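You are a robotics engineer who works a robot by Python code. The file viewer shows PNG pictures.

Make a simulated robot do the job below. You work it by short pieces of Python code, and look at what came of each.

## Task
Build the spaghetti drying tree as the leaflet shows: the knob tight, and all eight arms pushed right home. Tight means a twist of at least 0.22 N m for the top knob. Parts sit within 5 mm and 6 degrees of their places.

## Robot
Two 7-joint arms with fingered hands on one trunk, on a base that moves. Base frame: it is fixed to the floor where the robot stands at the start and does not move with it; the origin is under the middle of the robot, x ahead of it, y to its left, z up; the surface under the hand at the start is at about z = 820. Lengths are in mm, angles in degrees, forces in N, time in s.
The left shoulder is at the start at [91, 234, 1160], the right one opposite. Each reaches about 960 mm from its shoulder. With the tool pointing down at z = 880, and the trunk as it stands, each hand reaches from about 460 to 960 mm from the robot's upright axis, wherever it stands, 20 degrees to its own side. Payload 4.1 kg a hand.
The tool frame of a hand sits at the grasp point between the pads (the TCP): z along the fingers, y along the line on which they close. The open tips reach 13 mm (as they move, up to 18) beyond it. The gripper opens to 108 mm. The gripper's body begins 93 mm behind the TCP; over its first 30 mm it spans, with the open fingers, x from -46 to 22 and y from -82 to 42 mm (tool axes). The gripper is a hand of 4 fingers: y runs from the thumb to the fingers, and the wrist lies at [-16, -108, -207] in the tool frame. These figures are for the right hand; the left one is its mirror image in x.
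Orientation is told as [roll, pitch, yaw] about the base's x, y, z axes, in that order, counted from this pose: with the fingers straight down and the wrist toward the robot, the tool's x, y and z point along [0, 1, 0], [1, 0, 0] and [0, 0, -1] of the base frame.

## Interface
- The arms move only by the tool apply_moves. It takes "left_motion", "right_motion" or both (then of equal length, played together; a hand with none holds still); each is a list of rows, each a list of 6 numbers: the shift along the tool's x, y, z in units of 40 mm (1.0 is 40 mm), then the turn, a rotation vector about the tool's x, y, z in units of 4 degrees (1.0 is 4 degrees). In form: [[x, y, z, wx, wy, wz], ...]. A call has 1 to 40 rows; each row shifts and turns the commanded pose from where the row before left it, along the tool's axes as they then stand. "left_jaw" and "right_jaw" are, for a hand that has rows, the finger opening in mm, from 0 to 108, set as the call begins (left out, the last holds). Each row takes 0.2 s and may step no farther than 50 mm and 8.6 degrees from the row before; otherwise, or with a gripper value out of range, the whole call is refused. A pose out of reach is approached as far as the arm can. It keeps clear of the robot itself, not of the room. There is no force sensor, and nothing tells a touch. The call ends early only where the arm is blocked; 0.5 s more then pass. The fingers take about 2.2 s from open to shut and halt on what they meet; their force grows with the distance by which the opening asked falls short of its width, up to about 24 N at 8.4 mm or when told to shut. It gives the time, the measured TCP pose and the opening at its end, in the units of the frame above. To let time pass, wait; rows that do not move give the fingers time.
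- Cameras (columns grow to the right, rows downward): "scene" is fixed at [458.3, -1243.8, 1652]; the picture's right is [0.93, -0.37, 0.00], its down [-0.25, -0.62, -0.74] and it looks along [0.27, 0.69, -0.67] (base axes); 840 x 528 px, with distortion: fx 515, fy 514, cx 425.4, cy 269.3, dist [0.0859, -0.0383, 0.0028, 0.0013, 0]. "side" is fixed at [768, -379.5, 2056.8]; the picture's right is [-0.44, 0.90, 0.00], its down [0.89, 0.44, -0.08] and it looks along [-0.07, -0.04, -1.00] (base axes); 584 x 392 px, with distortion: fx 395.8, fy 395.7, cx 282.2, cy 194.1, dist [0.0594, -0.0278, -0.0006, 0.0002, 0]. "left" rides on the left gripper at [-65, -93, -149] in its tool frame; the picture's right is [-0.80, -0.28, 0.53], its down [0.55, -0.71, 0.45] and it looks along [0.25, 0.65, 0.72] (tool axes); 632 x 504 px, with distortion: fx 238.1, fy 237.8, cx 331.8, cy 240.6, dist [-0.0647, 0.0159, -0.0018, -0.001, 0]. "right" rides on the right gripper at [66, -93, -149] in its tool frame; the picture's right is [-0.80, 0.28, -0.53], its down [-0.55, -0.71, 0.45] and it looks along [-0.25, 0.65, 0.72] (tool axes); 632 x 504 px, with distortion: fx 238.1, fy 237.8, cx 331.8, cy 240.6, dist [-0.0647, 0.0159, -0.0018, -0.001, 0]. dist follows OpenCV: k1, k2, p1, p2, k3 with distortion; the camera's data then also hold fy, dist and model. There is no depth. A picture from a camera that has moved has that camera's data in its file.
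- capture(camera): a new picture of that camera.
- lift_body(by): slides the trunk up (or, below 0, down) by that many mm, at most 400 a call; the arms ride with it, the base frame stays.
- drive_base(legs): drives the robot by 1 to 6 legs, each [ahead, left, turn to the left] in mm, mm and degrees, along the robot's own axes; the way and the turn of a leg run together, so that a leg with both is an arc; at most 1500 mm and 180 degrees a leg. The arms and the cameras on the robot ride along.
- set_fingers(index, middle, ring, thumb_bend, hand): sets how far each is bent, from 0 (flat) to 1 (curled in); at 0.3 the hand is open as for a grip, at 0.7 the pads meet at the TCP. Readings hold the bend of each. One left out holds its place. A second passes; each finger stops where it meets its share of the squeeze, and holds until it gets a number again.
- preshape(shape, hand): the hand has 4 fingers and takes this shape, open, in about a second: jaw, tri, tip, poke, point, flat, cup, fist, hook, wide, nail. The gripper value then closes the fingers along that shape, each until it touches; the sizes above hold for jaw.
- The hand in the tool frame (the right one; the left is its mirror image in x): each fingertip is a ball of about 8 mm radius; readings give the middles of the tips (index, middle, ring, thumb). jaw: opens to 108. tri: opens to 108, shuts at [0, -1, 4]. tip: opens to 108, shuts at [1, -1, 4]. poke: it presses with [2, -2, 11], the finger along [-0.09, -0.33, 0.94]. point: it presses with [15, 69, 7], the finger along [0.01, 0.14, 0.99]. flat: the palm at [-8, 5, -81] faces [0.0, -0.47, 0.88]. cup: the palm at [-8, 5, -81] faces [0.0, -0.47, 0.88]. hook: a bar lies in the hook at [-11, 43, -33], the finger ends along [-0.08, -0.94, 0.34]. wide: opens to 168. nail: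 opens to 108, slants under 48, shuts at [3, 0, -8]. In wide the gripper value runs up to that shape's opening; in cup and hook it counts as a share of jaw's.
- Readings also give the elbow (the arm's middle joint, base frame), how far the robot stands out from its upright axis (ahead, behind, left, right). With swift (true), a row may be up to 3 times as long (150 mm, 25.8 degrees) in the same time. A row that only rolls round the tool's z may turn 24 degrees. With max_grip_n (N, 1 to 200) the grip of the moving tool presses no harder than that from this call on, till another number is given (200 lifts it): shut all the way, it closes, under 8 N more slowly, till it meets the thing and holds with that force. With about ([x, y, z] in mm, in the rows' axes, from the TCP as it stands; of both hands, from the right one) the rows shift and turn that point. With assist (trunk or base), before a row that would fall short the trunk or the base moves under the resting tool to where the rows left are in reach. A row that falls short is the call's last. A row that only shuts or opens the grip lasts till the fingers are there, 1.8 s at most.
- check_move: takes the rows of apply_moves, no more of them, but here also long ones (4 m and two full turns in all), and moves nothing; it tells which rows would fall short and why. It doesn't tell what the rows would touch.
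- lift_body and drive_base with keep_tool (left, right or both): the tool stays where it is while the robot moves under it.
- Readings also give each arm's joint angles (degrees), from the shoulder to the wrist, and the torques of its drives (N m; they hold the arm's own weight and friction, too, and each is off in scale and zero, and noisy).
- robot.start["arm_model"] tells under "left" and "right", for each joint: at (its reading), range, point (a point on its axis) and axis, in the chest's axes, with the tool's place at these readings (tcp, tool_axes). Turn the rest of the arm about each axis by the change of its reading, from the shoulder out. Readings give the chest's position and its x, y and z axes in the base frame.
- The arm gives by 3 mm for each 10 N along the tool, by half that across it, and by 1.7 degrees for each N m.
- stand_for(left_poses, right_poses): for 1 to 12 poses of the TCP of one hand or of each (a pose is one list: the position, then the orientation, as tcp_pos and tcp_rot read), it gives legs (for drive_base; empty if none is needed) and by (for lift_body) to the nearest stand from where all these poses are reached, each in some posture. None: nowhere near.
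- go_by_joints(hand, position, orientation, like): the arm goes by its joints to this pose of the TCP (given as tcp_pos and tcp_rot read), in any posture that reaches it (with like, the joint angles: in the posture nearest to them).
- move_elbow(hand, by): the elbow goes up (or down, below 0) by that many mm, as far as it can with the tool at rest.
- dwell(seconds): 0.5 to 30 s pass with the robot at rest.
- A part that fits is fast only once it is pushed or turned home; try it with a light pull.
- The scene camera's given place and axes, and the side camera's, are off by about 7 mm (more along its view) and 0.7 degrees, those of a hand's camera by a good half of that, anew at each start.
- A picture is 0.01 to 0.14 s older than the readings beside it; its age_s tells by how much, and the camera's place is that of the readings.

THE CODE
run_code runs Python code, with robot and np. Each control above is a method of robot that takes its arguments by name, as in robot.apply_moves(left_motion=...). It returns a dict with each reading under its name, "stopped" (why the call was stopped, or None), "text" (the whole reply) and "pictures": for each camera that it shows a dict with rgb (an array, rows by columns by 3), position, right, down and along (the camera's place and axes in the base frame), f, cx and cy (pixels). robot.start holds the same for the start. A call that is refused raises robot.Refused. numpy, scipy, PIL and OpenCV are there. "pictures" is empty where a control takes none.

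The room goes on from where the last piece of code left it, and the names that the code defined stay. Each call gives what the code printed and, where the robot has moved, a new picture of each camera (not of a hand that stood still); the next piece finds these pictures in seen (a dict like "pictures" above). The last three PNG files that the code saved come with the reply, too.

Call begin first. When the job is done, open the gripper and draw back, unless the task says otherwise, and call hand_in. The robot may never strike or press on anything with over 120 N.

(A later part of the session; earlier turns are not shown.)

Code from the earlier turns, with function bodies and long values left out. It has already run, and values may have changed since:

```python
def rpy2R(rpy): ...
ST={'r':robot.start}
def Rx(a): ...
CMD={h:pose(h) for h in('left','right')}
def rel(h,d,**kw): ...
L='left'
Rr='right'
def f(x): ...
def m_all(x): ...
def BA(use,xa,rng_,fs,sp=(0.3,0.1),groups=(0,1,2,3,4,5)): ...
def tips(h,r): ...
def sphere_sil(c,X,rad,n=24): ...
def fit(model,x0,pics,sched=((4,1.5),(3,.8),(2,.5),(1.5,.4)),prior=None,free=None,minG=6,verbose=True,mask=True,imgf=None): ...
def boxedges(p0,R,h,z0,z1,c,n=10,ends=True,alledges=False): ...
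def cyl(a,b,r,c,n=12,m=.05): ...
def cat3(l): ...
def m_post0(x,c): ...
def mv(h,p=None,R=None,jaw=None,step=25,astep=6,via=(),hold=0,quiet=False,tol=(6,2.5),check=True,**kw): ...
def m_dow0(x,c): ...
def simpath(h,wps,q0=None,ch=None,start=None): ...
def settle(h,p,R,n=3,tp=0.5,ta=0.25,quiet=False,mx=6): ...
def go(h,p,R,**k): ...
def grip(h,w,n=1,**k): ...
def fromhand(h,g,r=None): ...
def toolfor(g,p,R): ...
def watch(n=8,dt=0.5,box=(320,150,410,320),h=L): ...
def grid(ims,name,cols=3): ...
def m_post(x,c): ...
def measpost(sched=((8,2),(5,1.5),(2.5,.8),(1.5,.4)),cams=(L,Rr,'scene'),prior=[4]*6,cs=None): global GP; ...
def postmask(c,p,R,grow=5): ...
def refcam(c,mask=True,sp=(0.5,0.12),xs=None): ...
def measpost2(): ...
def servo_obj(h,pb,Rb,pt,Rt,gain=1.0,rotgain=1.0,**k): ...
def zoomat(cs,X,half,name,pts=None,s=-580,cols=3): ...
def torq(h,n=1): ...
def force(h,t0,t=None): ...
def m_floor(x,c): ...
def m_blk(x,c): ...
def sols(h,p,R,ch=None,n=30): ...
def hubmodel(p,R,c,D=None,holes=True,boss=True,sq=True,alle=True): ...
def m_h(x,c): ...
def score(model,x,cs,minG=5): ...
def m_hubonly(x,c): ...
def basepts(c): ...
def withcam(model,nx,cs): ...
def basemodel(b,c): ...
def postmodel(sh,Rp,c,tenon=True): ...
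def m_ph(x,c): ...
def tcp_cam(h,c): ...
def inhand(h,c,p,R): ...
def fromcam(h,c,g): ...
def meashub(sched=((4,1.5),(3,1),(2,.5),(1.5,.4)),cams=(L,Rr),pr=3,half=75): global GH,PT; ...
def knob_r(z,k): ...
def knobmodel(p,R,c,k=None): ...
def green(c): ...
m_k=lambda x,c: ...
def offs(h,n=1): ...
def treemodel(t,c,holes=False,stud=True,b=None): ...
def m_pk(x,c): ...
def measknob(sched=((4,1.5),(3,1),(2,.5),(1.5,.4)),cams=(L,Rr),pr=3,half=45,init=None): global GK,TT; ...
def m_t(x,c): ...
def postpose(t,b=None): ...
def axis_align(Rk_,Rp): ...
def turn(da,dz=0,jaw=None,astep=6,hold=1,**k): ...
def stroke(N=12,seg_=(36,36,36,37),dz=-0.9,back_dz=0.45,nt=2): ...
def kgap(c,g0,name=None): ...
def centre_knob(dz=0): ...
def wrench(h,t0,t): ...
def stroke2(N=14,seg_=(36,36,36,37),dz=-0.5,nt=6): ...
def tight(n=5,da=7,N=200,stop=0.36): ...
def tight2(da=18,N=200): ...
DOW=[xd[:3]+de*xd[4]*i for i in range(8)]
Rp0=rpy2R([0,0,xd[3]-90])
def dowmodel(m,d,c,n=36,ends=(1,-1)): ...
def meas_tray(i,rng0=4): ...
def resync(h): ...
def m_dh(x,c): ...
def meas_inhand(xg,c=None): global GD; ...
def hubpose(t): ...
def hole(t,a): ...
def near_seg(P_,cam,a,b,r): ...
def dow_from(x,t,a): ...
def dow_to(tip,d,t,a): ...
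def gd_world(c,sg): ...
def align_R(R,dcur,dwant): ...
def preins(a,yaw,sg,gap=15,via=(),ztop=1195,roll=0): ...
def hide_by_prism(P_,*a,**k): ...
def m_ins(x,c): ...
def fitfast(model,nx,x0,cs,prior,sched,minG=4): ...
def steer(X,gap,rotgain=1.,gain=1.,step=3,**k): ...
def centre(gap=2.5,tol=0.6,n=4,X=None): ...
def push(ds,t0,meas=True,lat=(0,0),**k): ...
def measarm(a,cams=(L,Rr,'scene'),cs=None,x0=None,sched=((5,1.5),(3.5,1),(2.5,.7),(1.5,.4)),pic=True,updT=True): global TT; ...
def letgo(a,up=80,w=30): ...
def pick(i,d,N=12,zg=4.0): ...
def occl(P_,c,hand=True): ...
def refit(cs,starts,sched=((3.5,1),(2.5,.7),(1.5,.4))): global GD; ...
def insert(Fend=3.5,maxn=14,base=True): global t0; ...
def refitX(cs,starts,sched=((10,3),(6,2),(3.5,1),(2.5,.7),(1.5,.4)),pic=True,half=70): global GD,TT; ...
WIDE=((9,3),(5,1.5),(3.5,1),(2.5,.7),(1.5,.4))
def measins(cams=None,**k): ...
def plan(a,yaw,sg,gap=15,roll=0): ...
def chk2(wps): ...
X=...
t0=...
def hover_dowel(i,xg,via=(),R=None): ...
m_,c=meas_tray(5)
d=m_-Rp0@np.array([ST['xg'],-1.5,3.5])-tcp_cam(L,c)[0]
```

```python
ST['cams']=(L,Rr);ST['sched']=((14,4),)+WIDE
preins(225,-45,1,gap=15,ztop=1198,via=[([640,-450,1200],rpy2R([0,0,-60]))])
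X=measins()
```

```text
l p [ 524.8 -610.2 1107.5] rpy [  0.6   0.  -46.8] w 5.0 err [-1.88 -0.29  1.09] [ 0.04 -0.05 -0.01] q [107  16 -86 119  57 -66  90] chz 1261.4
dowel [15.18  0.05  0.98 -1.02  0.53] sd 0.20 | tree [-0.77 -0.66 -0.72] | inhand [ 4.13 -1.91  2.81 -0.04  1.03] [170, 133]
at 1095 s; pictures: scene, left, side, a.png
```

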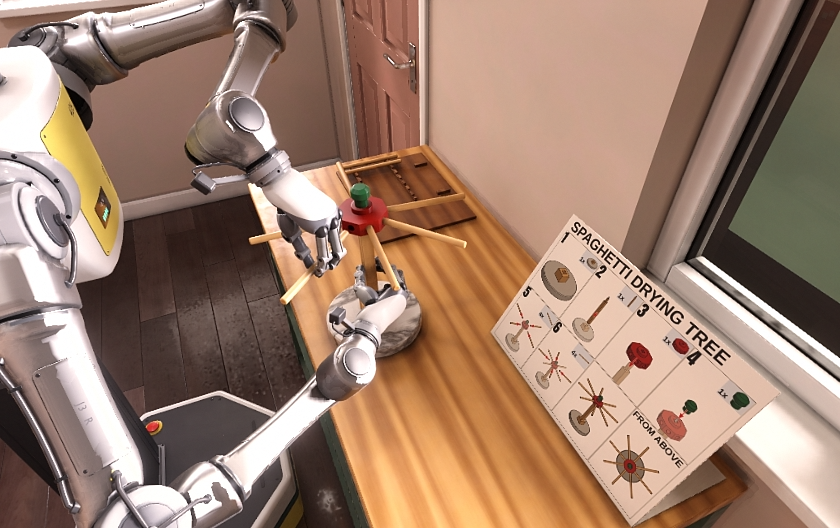

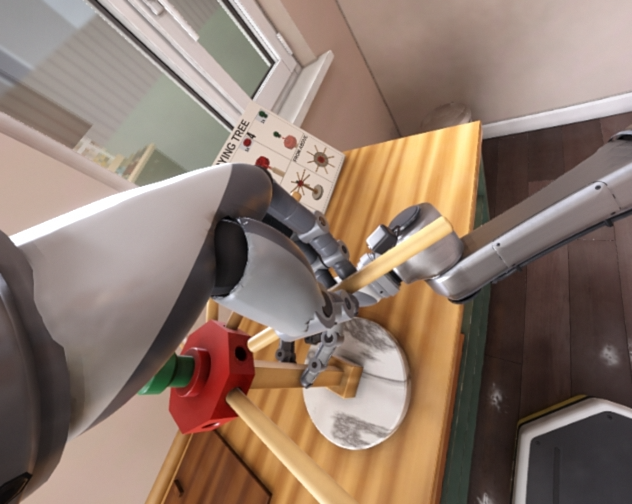

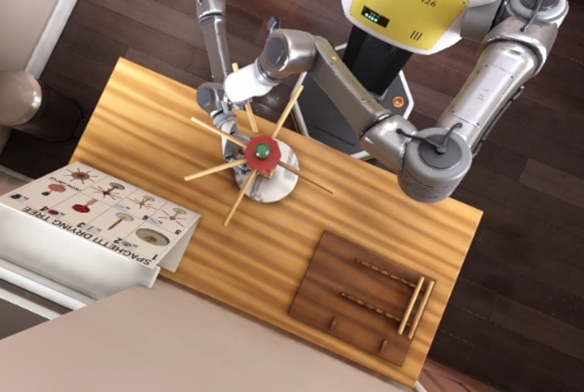

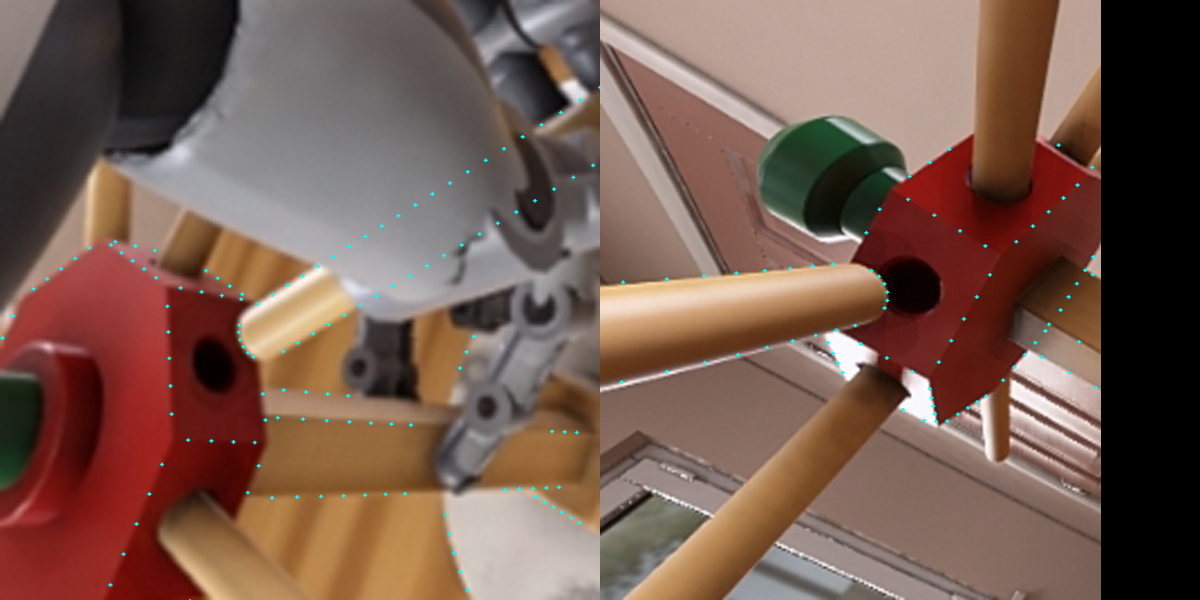

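```python
def cent_ins(n=6):
    global t0
    X=ST['X']
    for k in range(n):
        steer(X,2.2,rotgain=0,gain=0.75);X=measins(half=35)
        if np.hypot(X[1],X[2])<1.0: break
    if np.hypot(X[1],X[2])<1.2:
        t0=torq(L,3);F=push(5,t0,lat=(-X[1]*.5,-X[2]*.5))
        if F[0]<2: return insert(base=False)
    return False
ST['sched']=WIDE
steer(X,7,rotgain=0.7); X=measins(); print(cent_ins())
```

```text
dowel [ 6.28 -0.2  -1.39 -0.92  1.08] sd 0.19 | tree [-0.75 -0.68 -0.7 ] | inhand [ 4.07 -1.69  1.38  0.46  1.49] [167, 135]
dowel [ 3.13 -0.28 -0.27 -0.84  0.93] sd 0.19 | tree [-0.78 -0.71 -0.71] | inhand [ 4.12 -1.31  1.48  0.41  1.36] [154, 136]
  push 5 F(in,side,up) [ 0.03 -0.27  0.29] w 5.6 dowel [-2.46 -0.18  0.09 -0.72  0.87] sd 0.70 | tree [-0.84 -0.69 -0.67] | inhand [ 3.9  -1.17  2.54  0.16  1.35] [138, 133]
  push 5 F(in,side,up) [-0.03 -0.39  0.46] w 5.2 dowel [-6.76 -0.13 -0.5  -0.67  0.65] sd 0.74 | tree [-0.78 -0.71 -0.64] | inhand [ 4.03 -1.06  2.63  0.05  1.04] [140, 130]
  push 5 F(in,side,up) [-0.21  0.06 -0.11] w 4.6 dowel [-12.94   0.8   -0.59  -0.51   0.4 ] sd 0.81 | tree [-0.81 -0.66 -0.66] | inhand [ 3.94 -0.87  3.27 -0.1   0.86] [133, 126]
  push 5 F(in,side,up) [-0.08 -0.25  0.24] w 4.4 dowel [-18.18  -0.39  -0.28  -0.51   0.22] sd 1.02 | tree [-0.94 -0.66 -0.77] | inhand [ 4.26 -1.28  3.23 -0.03  0.69] [124, 124]
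  push 3 F(in,side,up) [-0.07 -0.12  0.13] w 4.7 dowel [-19.93  -0.15  -0.52  -0.19  -0.12] sd 1.01 | tree [-1.1  -0.62 -0.87] | inhand [ 3.7  -0.65  4.1  -0.32  0.45] [120, 119]
  push 3 F(in,side,up) [-0.25 -0.34  0.35] w 4.6 dowel [-22.92   0.15  -0.38  -0.37   0.48] sd 1.07 | tree [-1.14 -0.65 -0.94] | inhand [ 3.75 -0.58  3.99 -0.07  1.01] [119, 122]
  push 2 F(in,side,up) [ 0.62 -0.09  0.23] w 4.6 dowel [-24.05   0.49  -0.9   -0.08   0.34] sd 1.08 | tree [-1.33 -0.44 -1.04] | inhand [ 3.86 -0.61  3.8  -0.17  1.15] [121, 115]
  push 2 F(in,side,up) [ 2.26 -0.36  0.49] w 4.5 dowel [-24.51   0.65  -1.41  -0.35   0.39] sd 1.12 | tree [-1.4  -0.09 -1.31] | inhand [ 3.77 -0.99  3.38  0.3   1.59] [122, 115]
  push 2 F(in,side,up) [ 4.01 -0.89  0.21] w 4.7 dowel [-24.56   0.52  -1.01  -0.63  -0.38] sd 1.10 | tree [-1.54  0.27 -1.36] | inhand [ 3.96 -0.99  3.82  0.59  1.07] [115, 114]
True
at 1121 s; pictures: scene, left, side, a.png
```

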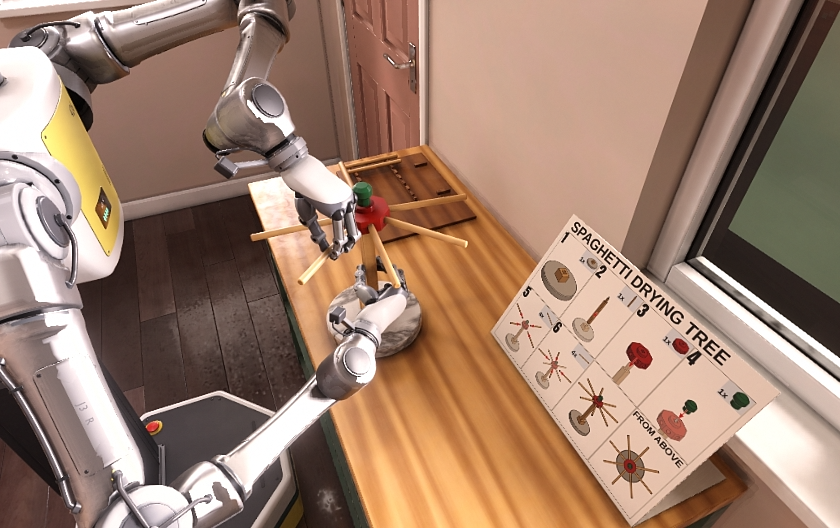

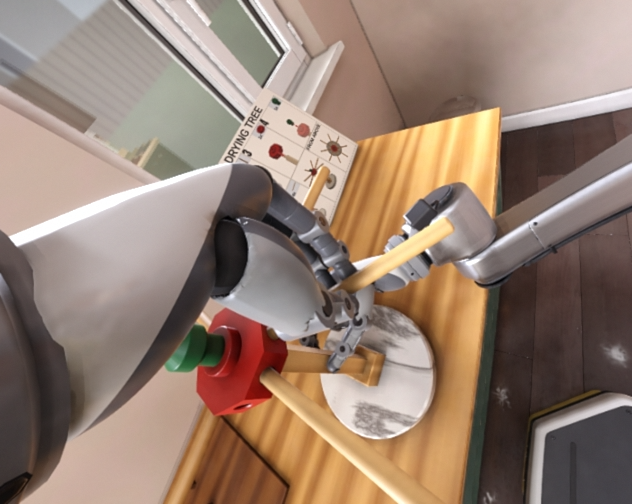

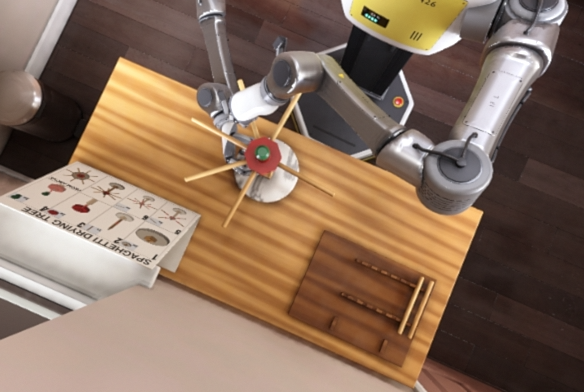

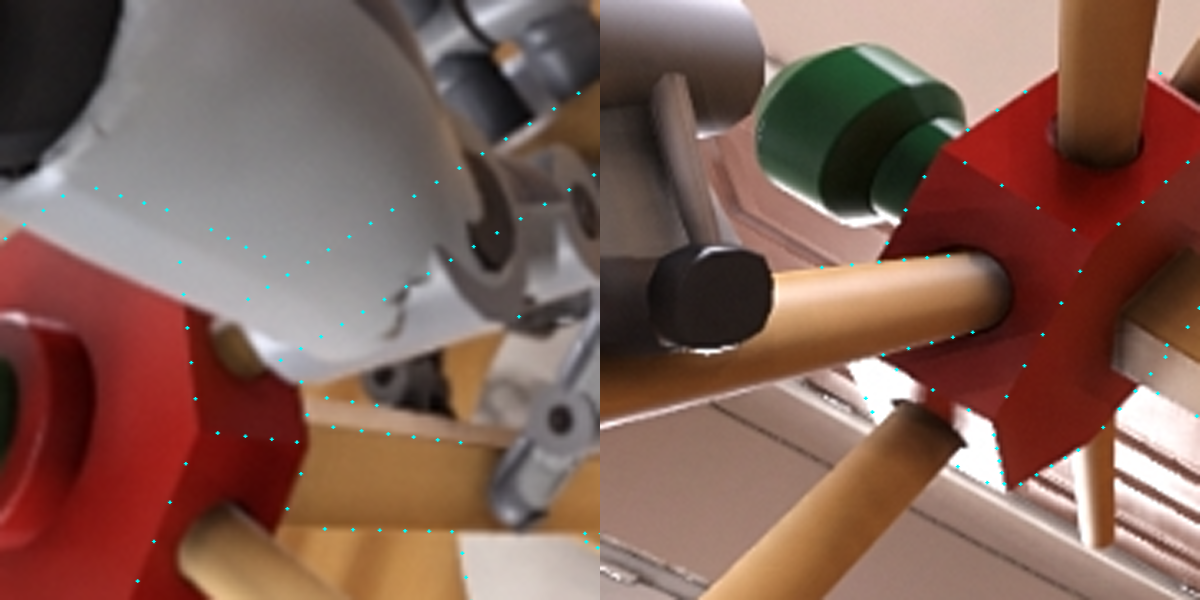

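```python
F=push(-3,t0,meas=False)
grip(L,14,n=3); grip(L,30,n=2); resync(L); rel(L,[0,0,90],step=8,hold=2)
measarm(225,cams=(L,Rr,'scene'),x0=[-22.5,0,0,0,-1.5],sched=WIDE)
resync(L);ST['xg']=6
mv(L,[740,-230,1185],Rp0,via=[([640,-450,1200],rpy2R([0,0,-60]))],quiet=True,tol=(10,3));resync(L)
d=hover_dowel(6,ST['xg'],via=[((780,-30,1020),Rp0)])
```

```text
push -3 F(in,side,up) [ 0.42 -0.41  0.42] w 4.8 
l p [ 555.4 -582.6 1107.1] rpy [  0.5   0.3 -46.2] w 12.4 err [-1.79 -0.48  1.02] [-0.06  0.48 -0.13] q [106  21 -88 120  58 -63  87] chz 1260.7
  tips [[-8.1, 15.2, 4.9], [10.2, 14.6, 4.7], [27.6, -8.5, -60.1], [-0.4, -15.6, 3.8]]
l p [ 555.4 -582.6 1107.1] rpy [  0.5   0.3 -46.2] w 30.0 err [-1.79 -0.48  1.02] [-0.06  0.48 -0.13] q [106  21 -88 120  58 -63  87] chz 1260.7
  tips [[-8.3, 23.3, 4.3], [9.8, 21.8, 3.7], [27.6, -8.5, -60.1], [1.0, -24.2, 3.9]]
l p [ 555.3 -581.9 1197.5] rpy [  0.5   0.3 -46.2] w 30.1 err [0.46 0.3  0.31] [0.08 0.09 0.01] q [113  25 -80 118  71 -64  81] chz 1263.9
arm 225 [-24.79  -0.45   0.44  -0.52  -1.36] sd [0.76 0.26 0.32 0.27 0.26] | tree [-0.83 -0.35 -1.05] [129, 132, 144]
l p [801.3  56.1 884.5] rpy [ -0.1   0.1 -87.8] w 13.7 err [-0.6   1.93 -0.82] [ 0.1   0.1  -0.05] q [ 62  55 -64  50 123 -76 -89] chz 1251.2
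tray fit [-0.33  2.58  0.29  0.17 -0.14  0.63] 60
to go [  2.08  -0.   -33.13] tips [[-9.0, 15.7, 4.8], [10.2, 15.1, 5.5], [27.3, -8.3, -59.7], [0.3, -16.2, 4.1]]
at 1141 s; pictures: scene, left, side, a.png
```

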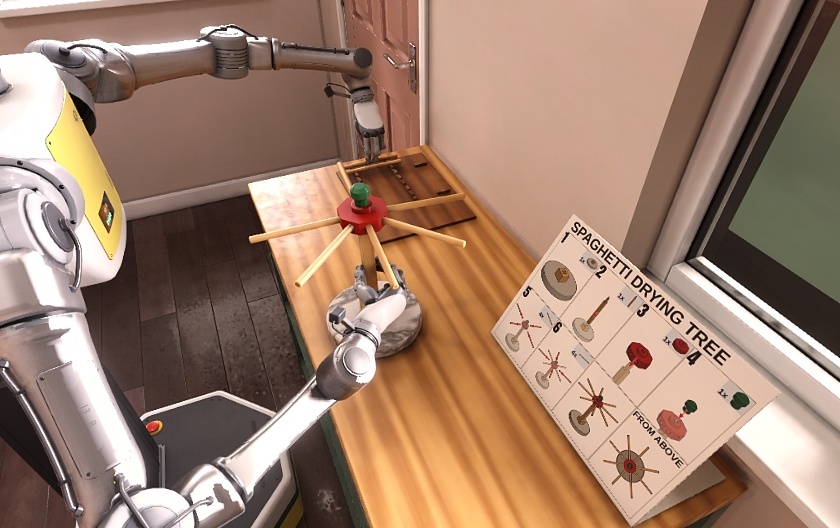

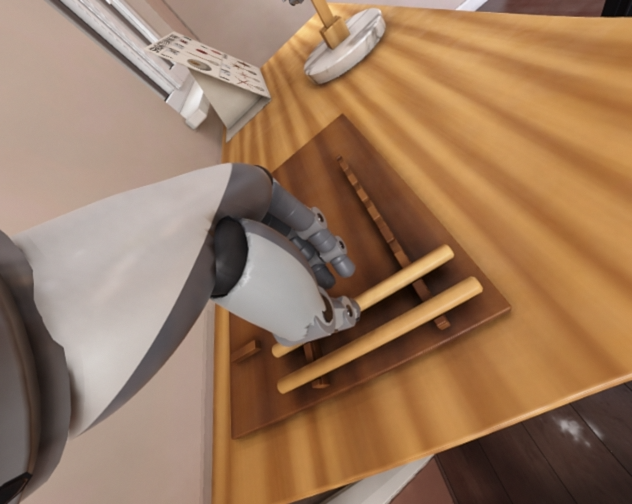

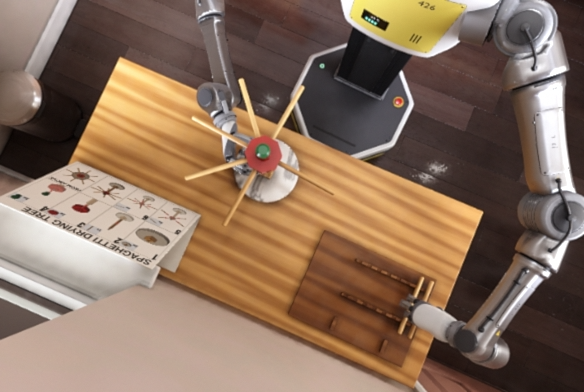

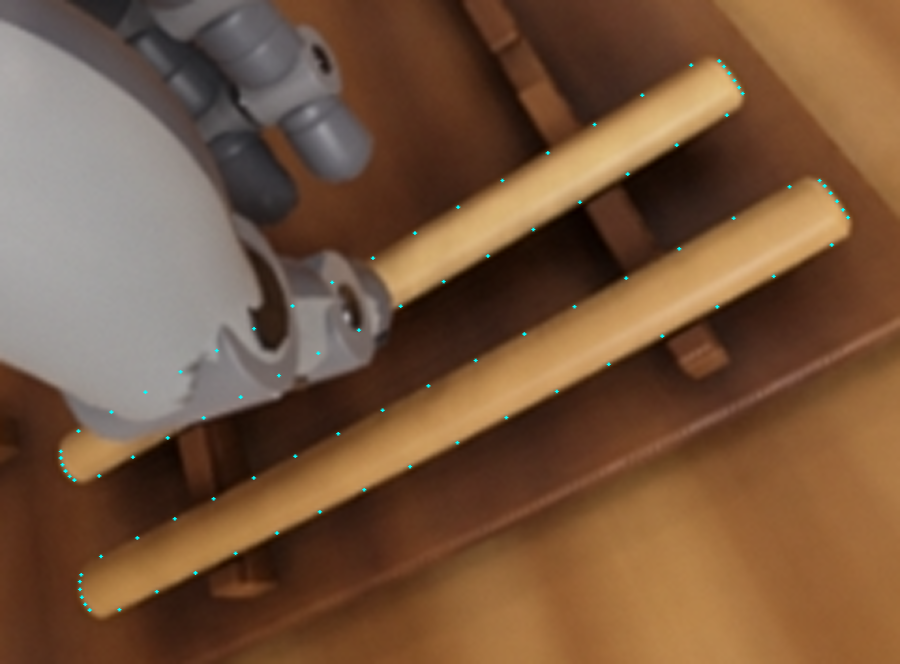

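```python
pick(6,d,zg=3.2,N=11)
```

```text
tray fit [ 0.22  1.88 -0.15  0.12 -0.15  0.64] 53
to go [  0.24  -0.6  -18.97]
then [ 0.1   0.71 -6.36]
F [-0.25  0.12  0.52] [-0.12  0.04  0.11]
res [ 0.8   0.91 -0.36]
l p [803.2  55.3 852.3] rpy [ -0.1   0.1 -87.8] w 5.7 err [ 0.17 -0.96 -1.42] [ 0.1   0.1  -0.05] q [ 61  51 -63  44 122 -77 -93] chz 1251.2
  tips [[-9.9, 11.1, 4.7], [9.2, 10.9, 4.3], [26.8, -7.4, -66.2], [-0.2, -12.0, 3.0]]
tips [[-9.2, 11.2, 4.2], [9.8, 11.6, 5.2], [28.6, -3.4, -71.6], [-0.2, -12.0, 3.0]] 5.6
inhand [ 6.54 -0.79  4.54 -1.82 -1.34] score 31.3
at 1153 s; pictures: scene, left, side, a.png
```

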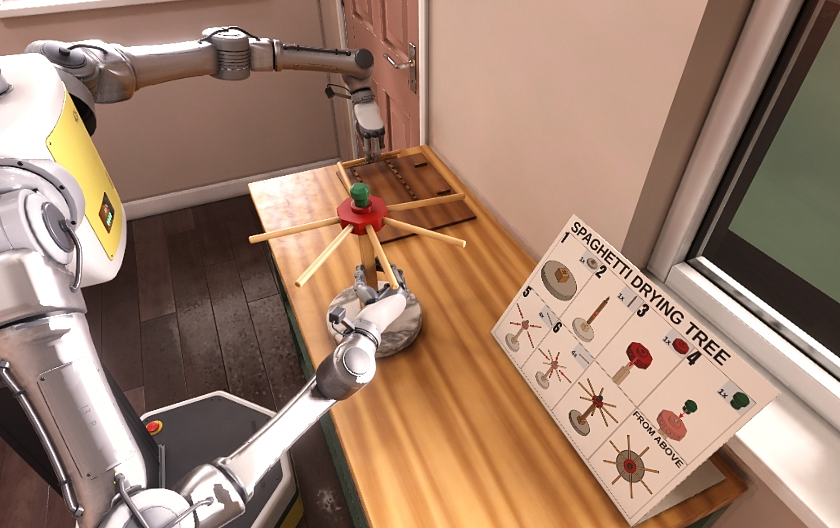

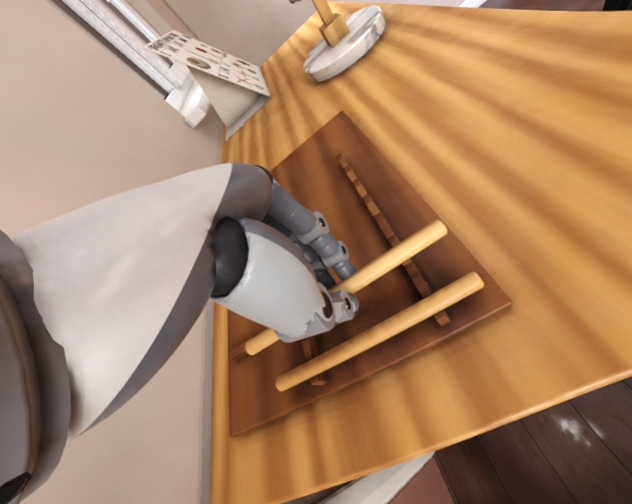

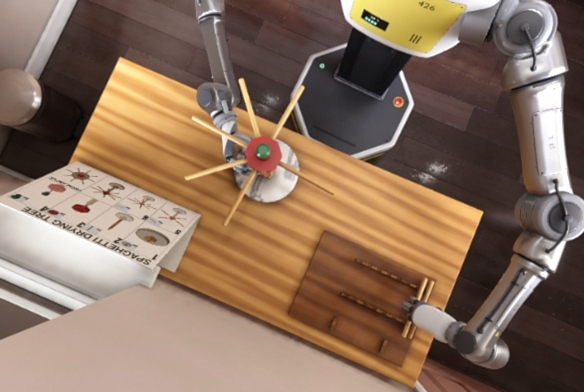

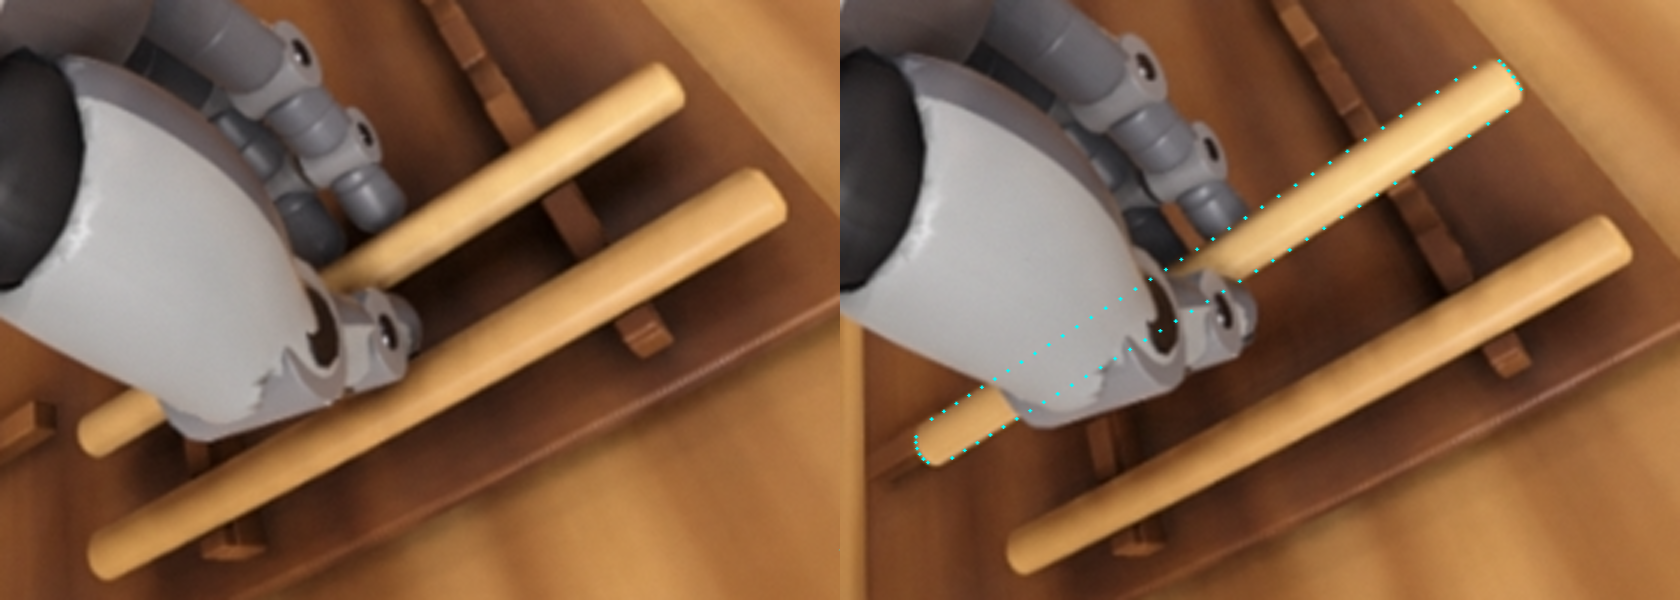

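```python
ST['cams']=(L,Rr,'scene','side');ST['sched']=None
preins(45,-45,-1,gap=15,ztop=1160)
X=measins()
```

```text
l p [ 734.9 -410.6 1109.7] rpy [ -1.5   0.  -47.6] w 5.3 err [ 0.01 -2.18  1.7 ] [-0.03  0.06  0.11] q [ 96  45 -87 111  72 -48  50] chz 1254.7
dowel [16.99  1.09  3.47 -1.06 -1.68] sd 0.54 | tree [-0.58 -0.46 -1.22] | inhand [ 7.92 -0.95  4.95 -0.35  0.13] [146, 113, 109, 91]
at 1162 s; pictures: scene, left, side, a.png
```

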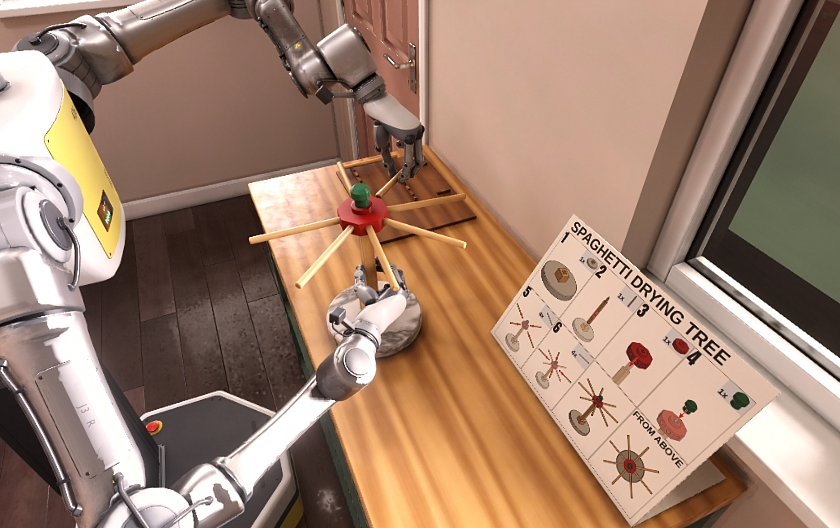

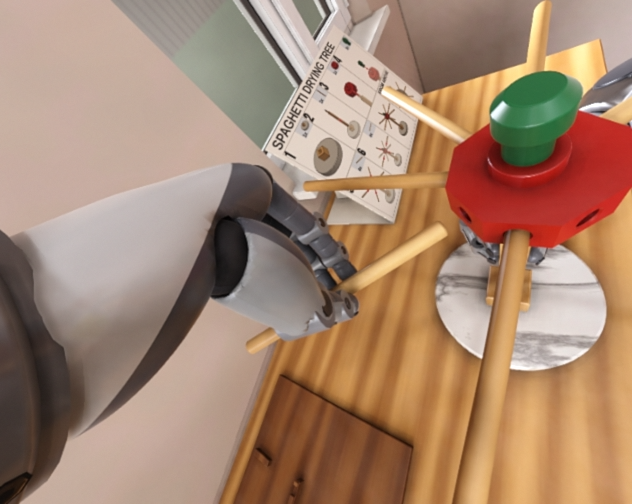

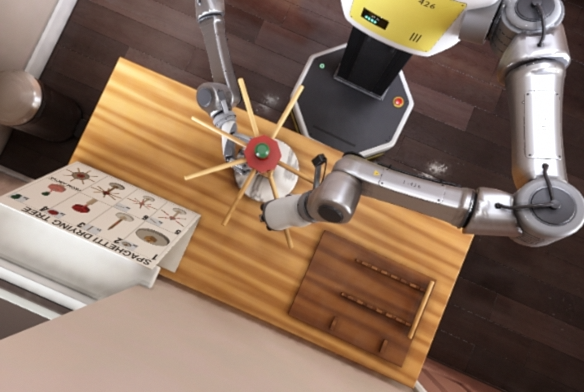

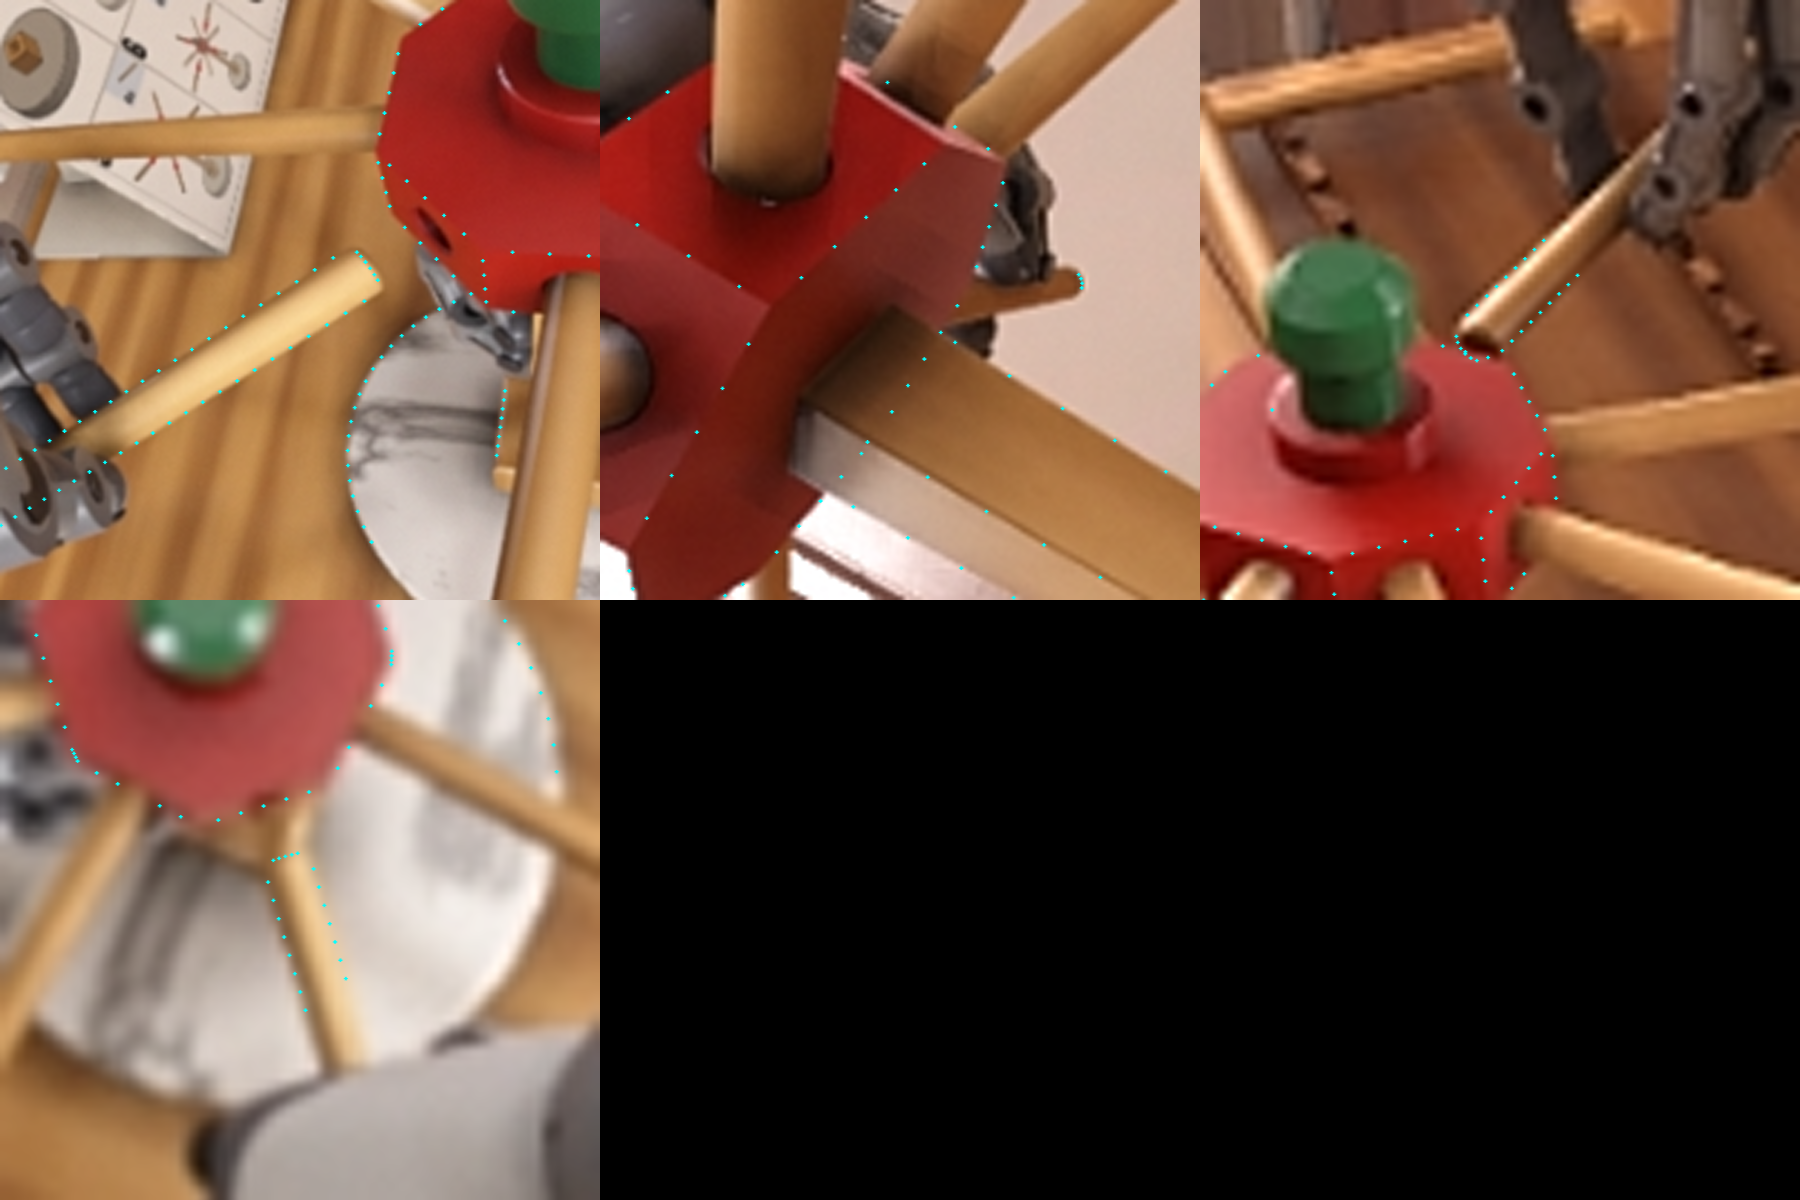

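```python
steer(X,8,rotgain=0.7); X=measins(); print(cent_ins())
```

```text
dowel [ 9.36  1.49  0.34 -0.75 -0.62] sd 0.56 | tree [-0.36 -0.45 -1.03] | inhand [ 7.77 -1.28  5.04 -0.37 -0.04] [152, 107, 105, 89]
dowel [ 1.64 -0.91  0.27 -0.58 -0.24] sd 0.58 | tree [-0.38 -0.44 -1.11] | inhand [ 7.3  -1.36  5.12 -0.28  0.14] [148, 111, 103, 83]
  push 5 F(in,side,up) [ 0.06 -0.23 -0.15] w 4.7 dowel [-3.03  0.63  0.52 -1.8  -0.97] sd 0.60 | tree [-0.4  -0.49 -0.86] | inhand [ 7.6  -1.14  5.36  0.69  0.85] [138, 111, 100, 80]
  push 5 F(in,side,up) [-0.08  0.11 -0.04] w 5.6 dowel [-7.79  0.77  0.93 -1.74 -1.27] sd 0.64 | tree [-0.45 -0.5  -0.89] | inhand [ 8.07 -1.12  5.51  0.69  1.17] [135, 112, 98, 79]
  push 5 F(in,side,up) [-0.08 -0.09 -0.26] w 4.1 dowel [-13.61   0.88   1.19  -1.76  -1.28] sd 0.69 | tree [-0.41 -0.5  -0.87] | inhand [ 7.75 -1.27  5.25  0.71  1.15] [134, 115, 96, 73]
  push 5 F(in,side,up) [ 0.13  0.12 -0.28] w 4.1 dowel [-18.28   0.64   0.87  -1.04  -1.47] sd 0.72 | tree [-0.44 -0.54 -0.91] | inhand [ 7.73 -1.17  5.74  0.06  1.32] [134, 113, 94, 79]
  push 3 F(in,side,up) [-0.05 -0.11 -0.47] w 4.9 dowel [-21.21   0.78   1.42  -1.41  -1.  ] sd 0.79 | tree [-0.45 -0.52 -0.95] | inhand [ 7.83 -1.12  5.5   0.49  0.84] [132, 116, 91, 75]
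  push 2 F(in,side,up) [ 0.19  0.02 -0.42] w 4.7 dowel [-22.68   0.62   1.13  -1.1   -1.1 ] sd 0.80 | tree [-0.41 -0.65 -0.87] | inhand [ 8.12 -1.09  5.63  0.1   0.81] [137, 115, 92, 78]
  push 2 F(in,side,up) [ 1.47  0.05 -0.41] w 5.0 dowel [-24.97   0.49   0.65  -0.7   -0.88] sd 0.92 | tree [ 0.02 -1.07 -0.96] | inhand [ 5.89 -1.45  4.53 -0.23 -0.04] [134, 111, 91, 73]
  push 2 F(in,side,up) [ 3.46  0.06 -1.26] w 5.5 dowel [-22.94   0.58   1.22  -0.79  -2.1 ] sd 0.85 | tree [ 0.25 -1.17 -0.98] | inhand [ 8.21 -0.93  4.75  0.    0.85] [139, 110, 93, 75]
  push 2 F(in,side,up) [ 5.48  0.77 -1.09] w 5.2 dowel [-22.63   0.92   1.68  -0.37  -2.62] sd 0.80 | tree [ 0.61 -1.24 -0.93] | inhand [ 9.11 -1.31  4.82 -0.43  1.16] [138, 108, 90, 73]
True
at 1189 s; pictures: scene, left, side, a.png
```

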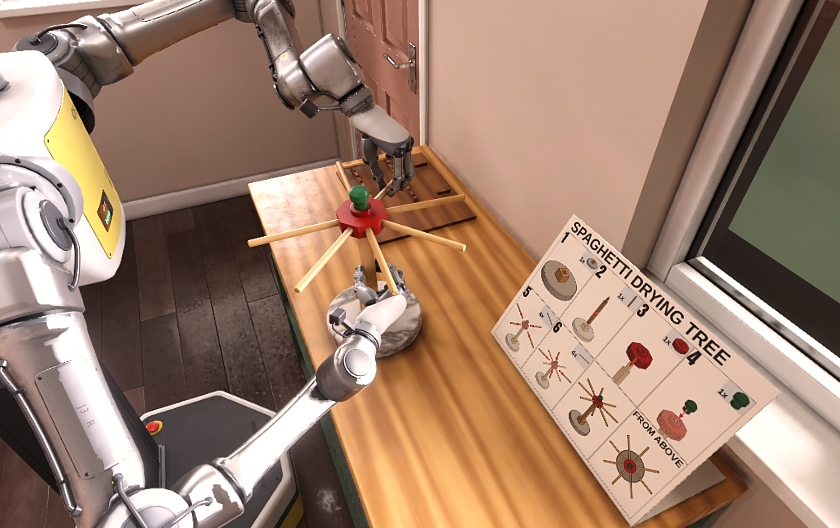

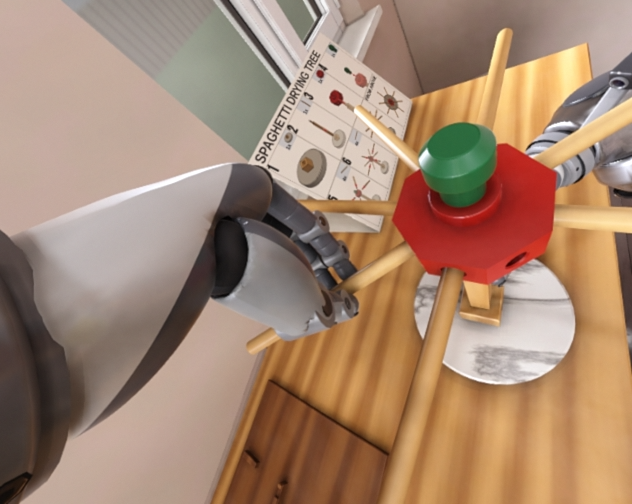

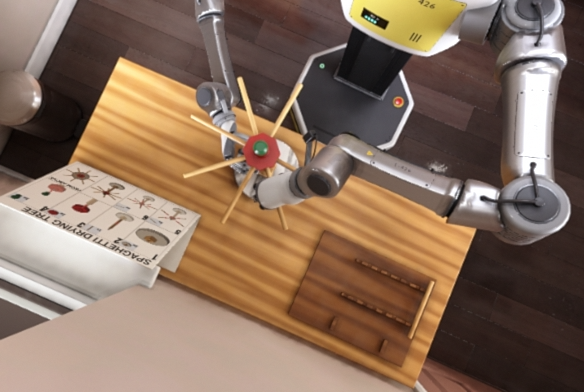

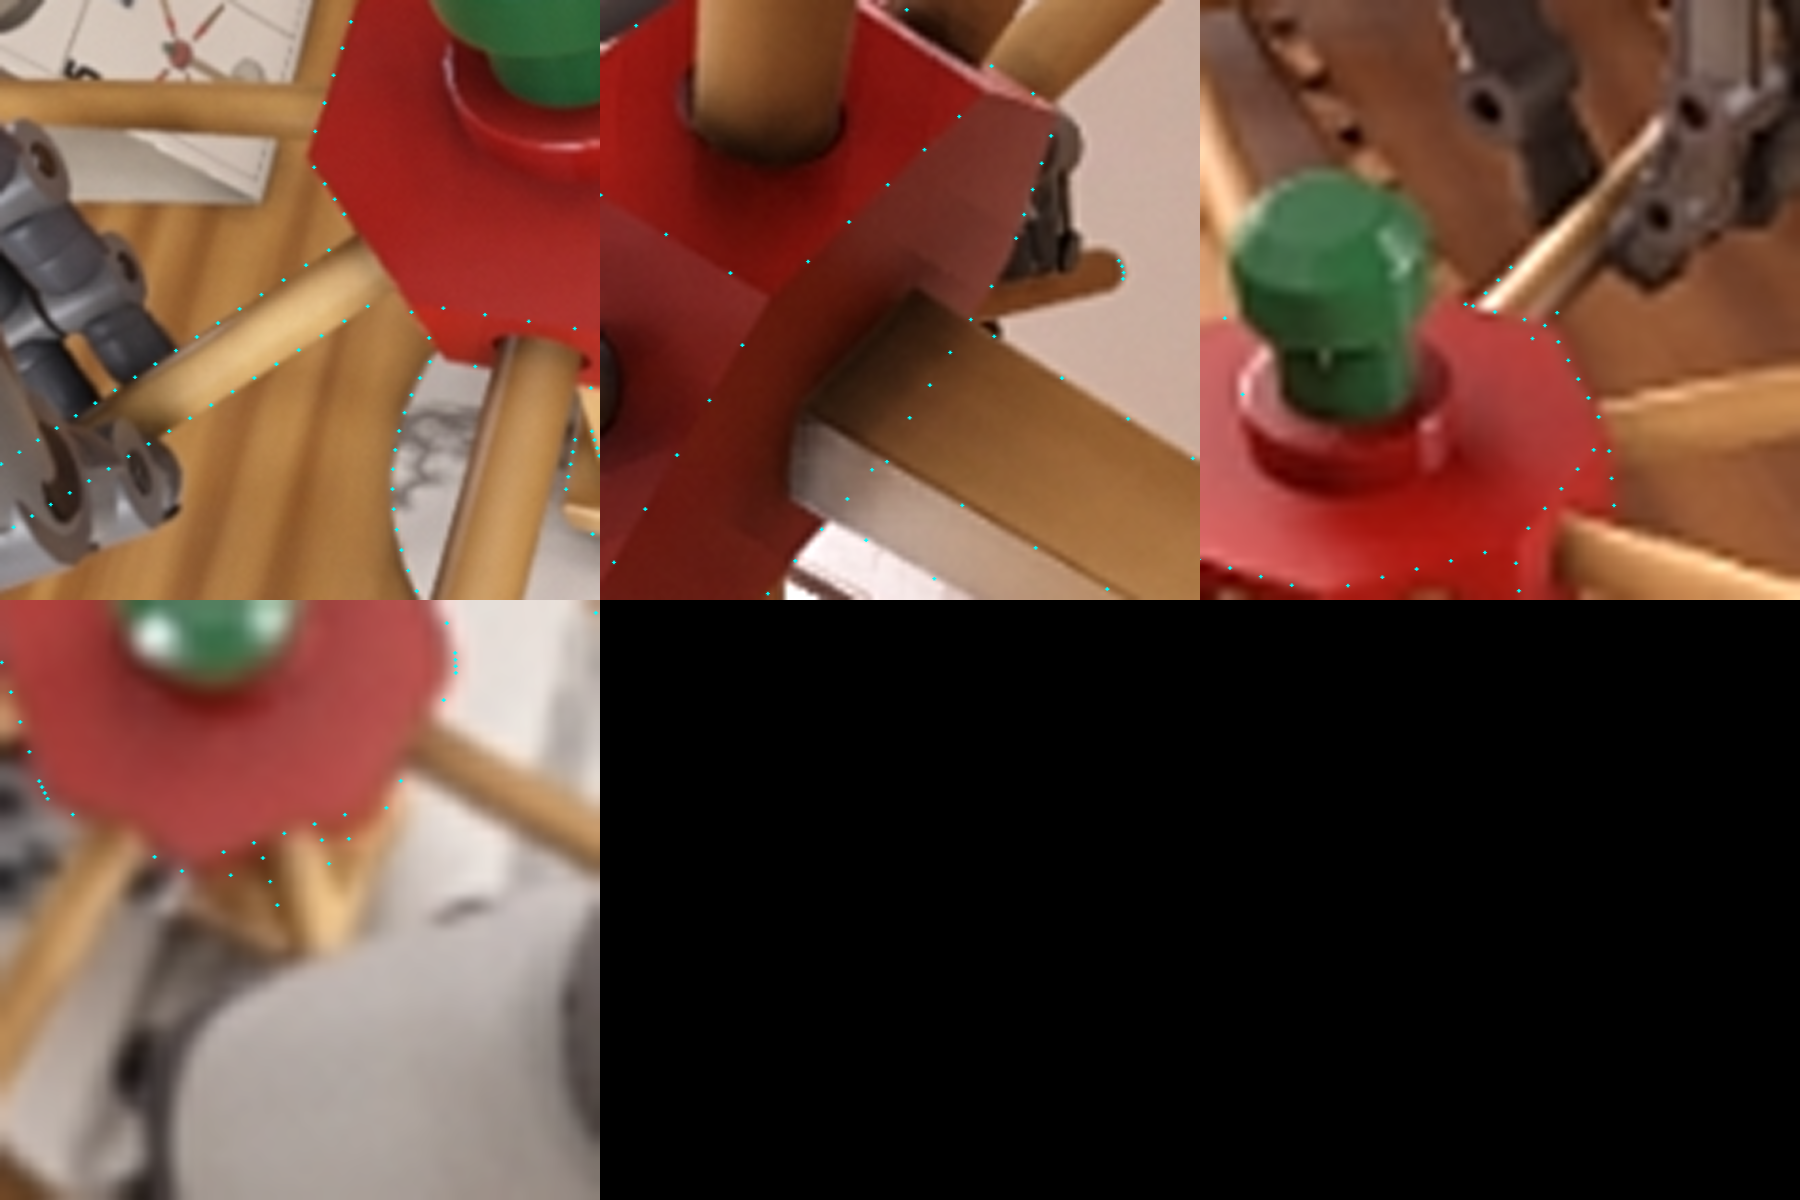

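```python
F=push(-3,t0,meas=False)
grip(L,14,n=3); grip(L,30,n=2); resync(L); rel(L,[0,0,80],step=8,hold=2)
measarm(45,cams=(L,Rr,'scene','side'),x0=[-22.5,0,0,0,-1.5])
resync(L);ST['xg']=3
mv(L,[750,-200,1170],Rp0,quiet=True,tol=(10,3));resync(L)
p=DOW[7]-Rp0@np.array([3,-1.5,3.5]);chk2([((780,-10,1020),Rp0),(p+[0,0,80],Rp0),(p+[3,5,-4],Rp0)])
d=hover_dowel(7,ST['xg'],via=[((780,-10,1020),Rp0)])
```

```text
push -3 F(in,side,up) [ 1.21  0.37 -0.03] w 5.5 
l p [ 703.9 -442.1 1106.9] rpy [ -0.1   0.2 -47.1] w 12.7 err [ 0.32 -2.5   1.18] [ 0.25  0.01 -0.15] q [ 97  42 -87 114  66 -52  58] chz 1254.7
  tips [[-10.3, 13.9, 3.6], [9.4, 13.9, 5.5], [28.3, -8.7, -61.1], [0.9, -15.3, 2.7]]
l p [ 703.9 -442.1 1106.9] rpy [ -0.1   0.2 -47.1] w 27.2 err [ 0.32 -2.5   1.18] [ 0.25  0.01 -0.15] q [ 97  42 -87 114  66 -52  58] chz 1254.7
  tips [[-10.2, 22.3, 4.3], [9.3, 23.2, 6.3], [26.5, -8.3, -60.4], [0.4, -22.3, 2.4]]
l p [ 704.  -439.9 1186.9] rpy [ -0.1   0.2 -47.1] w 27.2 err [-0.23  1.85 -0.53] [-0.07 -0.03 -0.04] q [104  44 -82 113  79 -55  53] chz 1254.3
arm 45 [-22.81   0.38   0.41  -1.    -1.93] sd [0.51 0.3  0.45 0.24 0.26] | tree [-0.25 -0.64 -1.17] [132, 152, 127, 67]
10 left hand would fall short: row 10 (row 10: the arm is stretched; short by 11.0 mm and 0.0 degrees; the last pose is in reach with the trunk moved by -50.0 mm; with assist the robot looks for a place from which the rows are in rea
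l p [800.7  78.9 885.6] rpy [ -0.2  -0.1 -87.7] w 15.0 err [-2.99 -6.14  0.28] [-0.11  0.2   0.05] q [ 62  53 -62  42 122 -81 -94] chz 1256.4
l p [800.7  78.9 885.6] rpy [ -0.2  -0.1 -87.7] w 15.0 err [-2.99 -6.14  0.28] [-0.11  0.2   0.05] q [ 62  53 -62  42 122 -81 -94] chz 1256.4
Traceback (most recent call last):
  File "code129", line 7, in <module>
    d=hover_dowel(7,ST['xg'],via=[((780,-10,1020),Rp0)])
  File "code122", line 4, in hover_dowel
    mv(L,p+[0,0,33],Rp0,step=12,hold=2)
    ~~^^^^^^^^^^^^^^^^^^^^^^^^^^^^^^^^^
  File "code18", line 22, in mv
    show(h); raise RuntimeError('large error')
             ^^^^^^^^^^^^^^^^^^^^^^^^^^^^^^^^^
RuntimeError: large error
at 1207 s; pictures: scene, left, side, a.png
```

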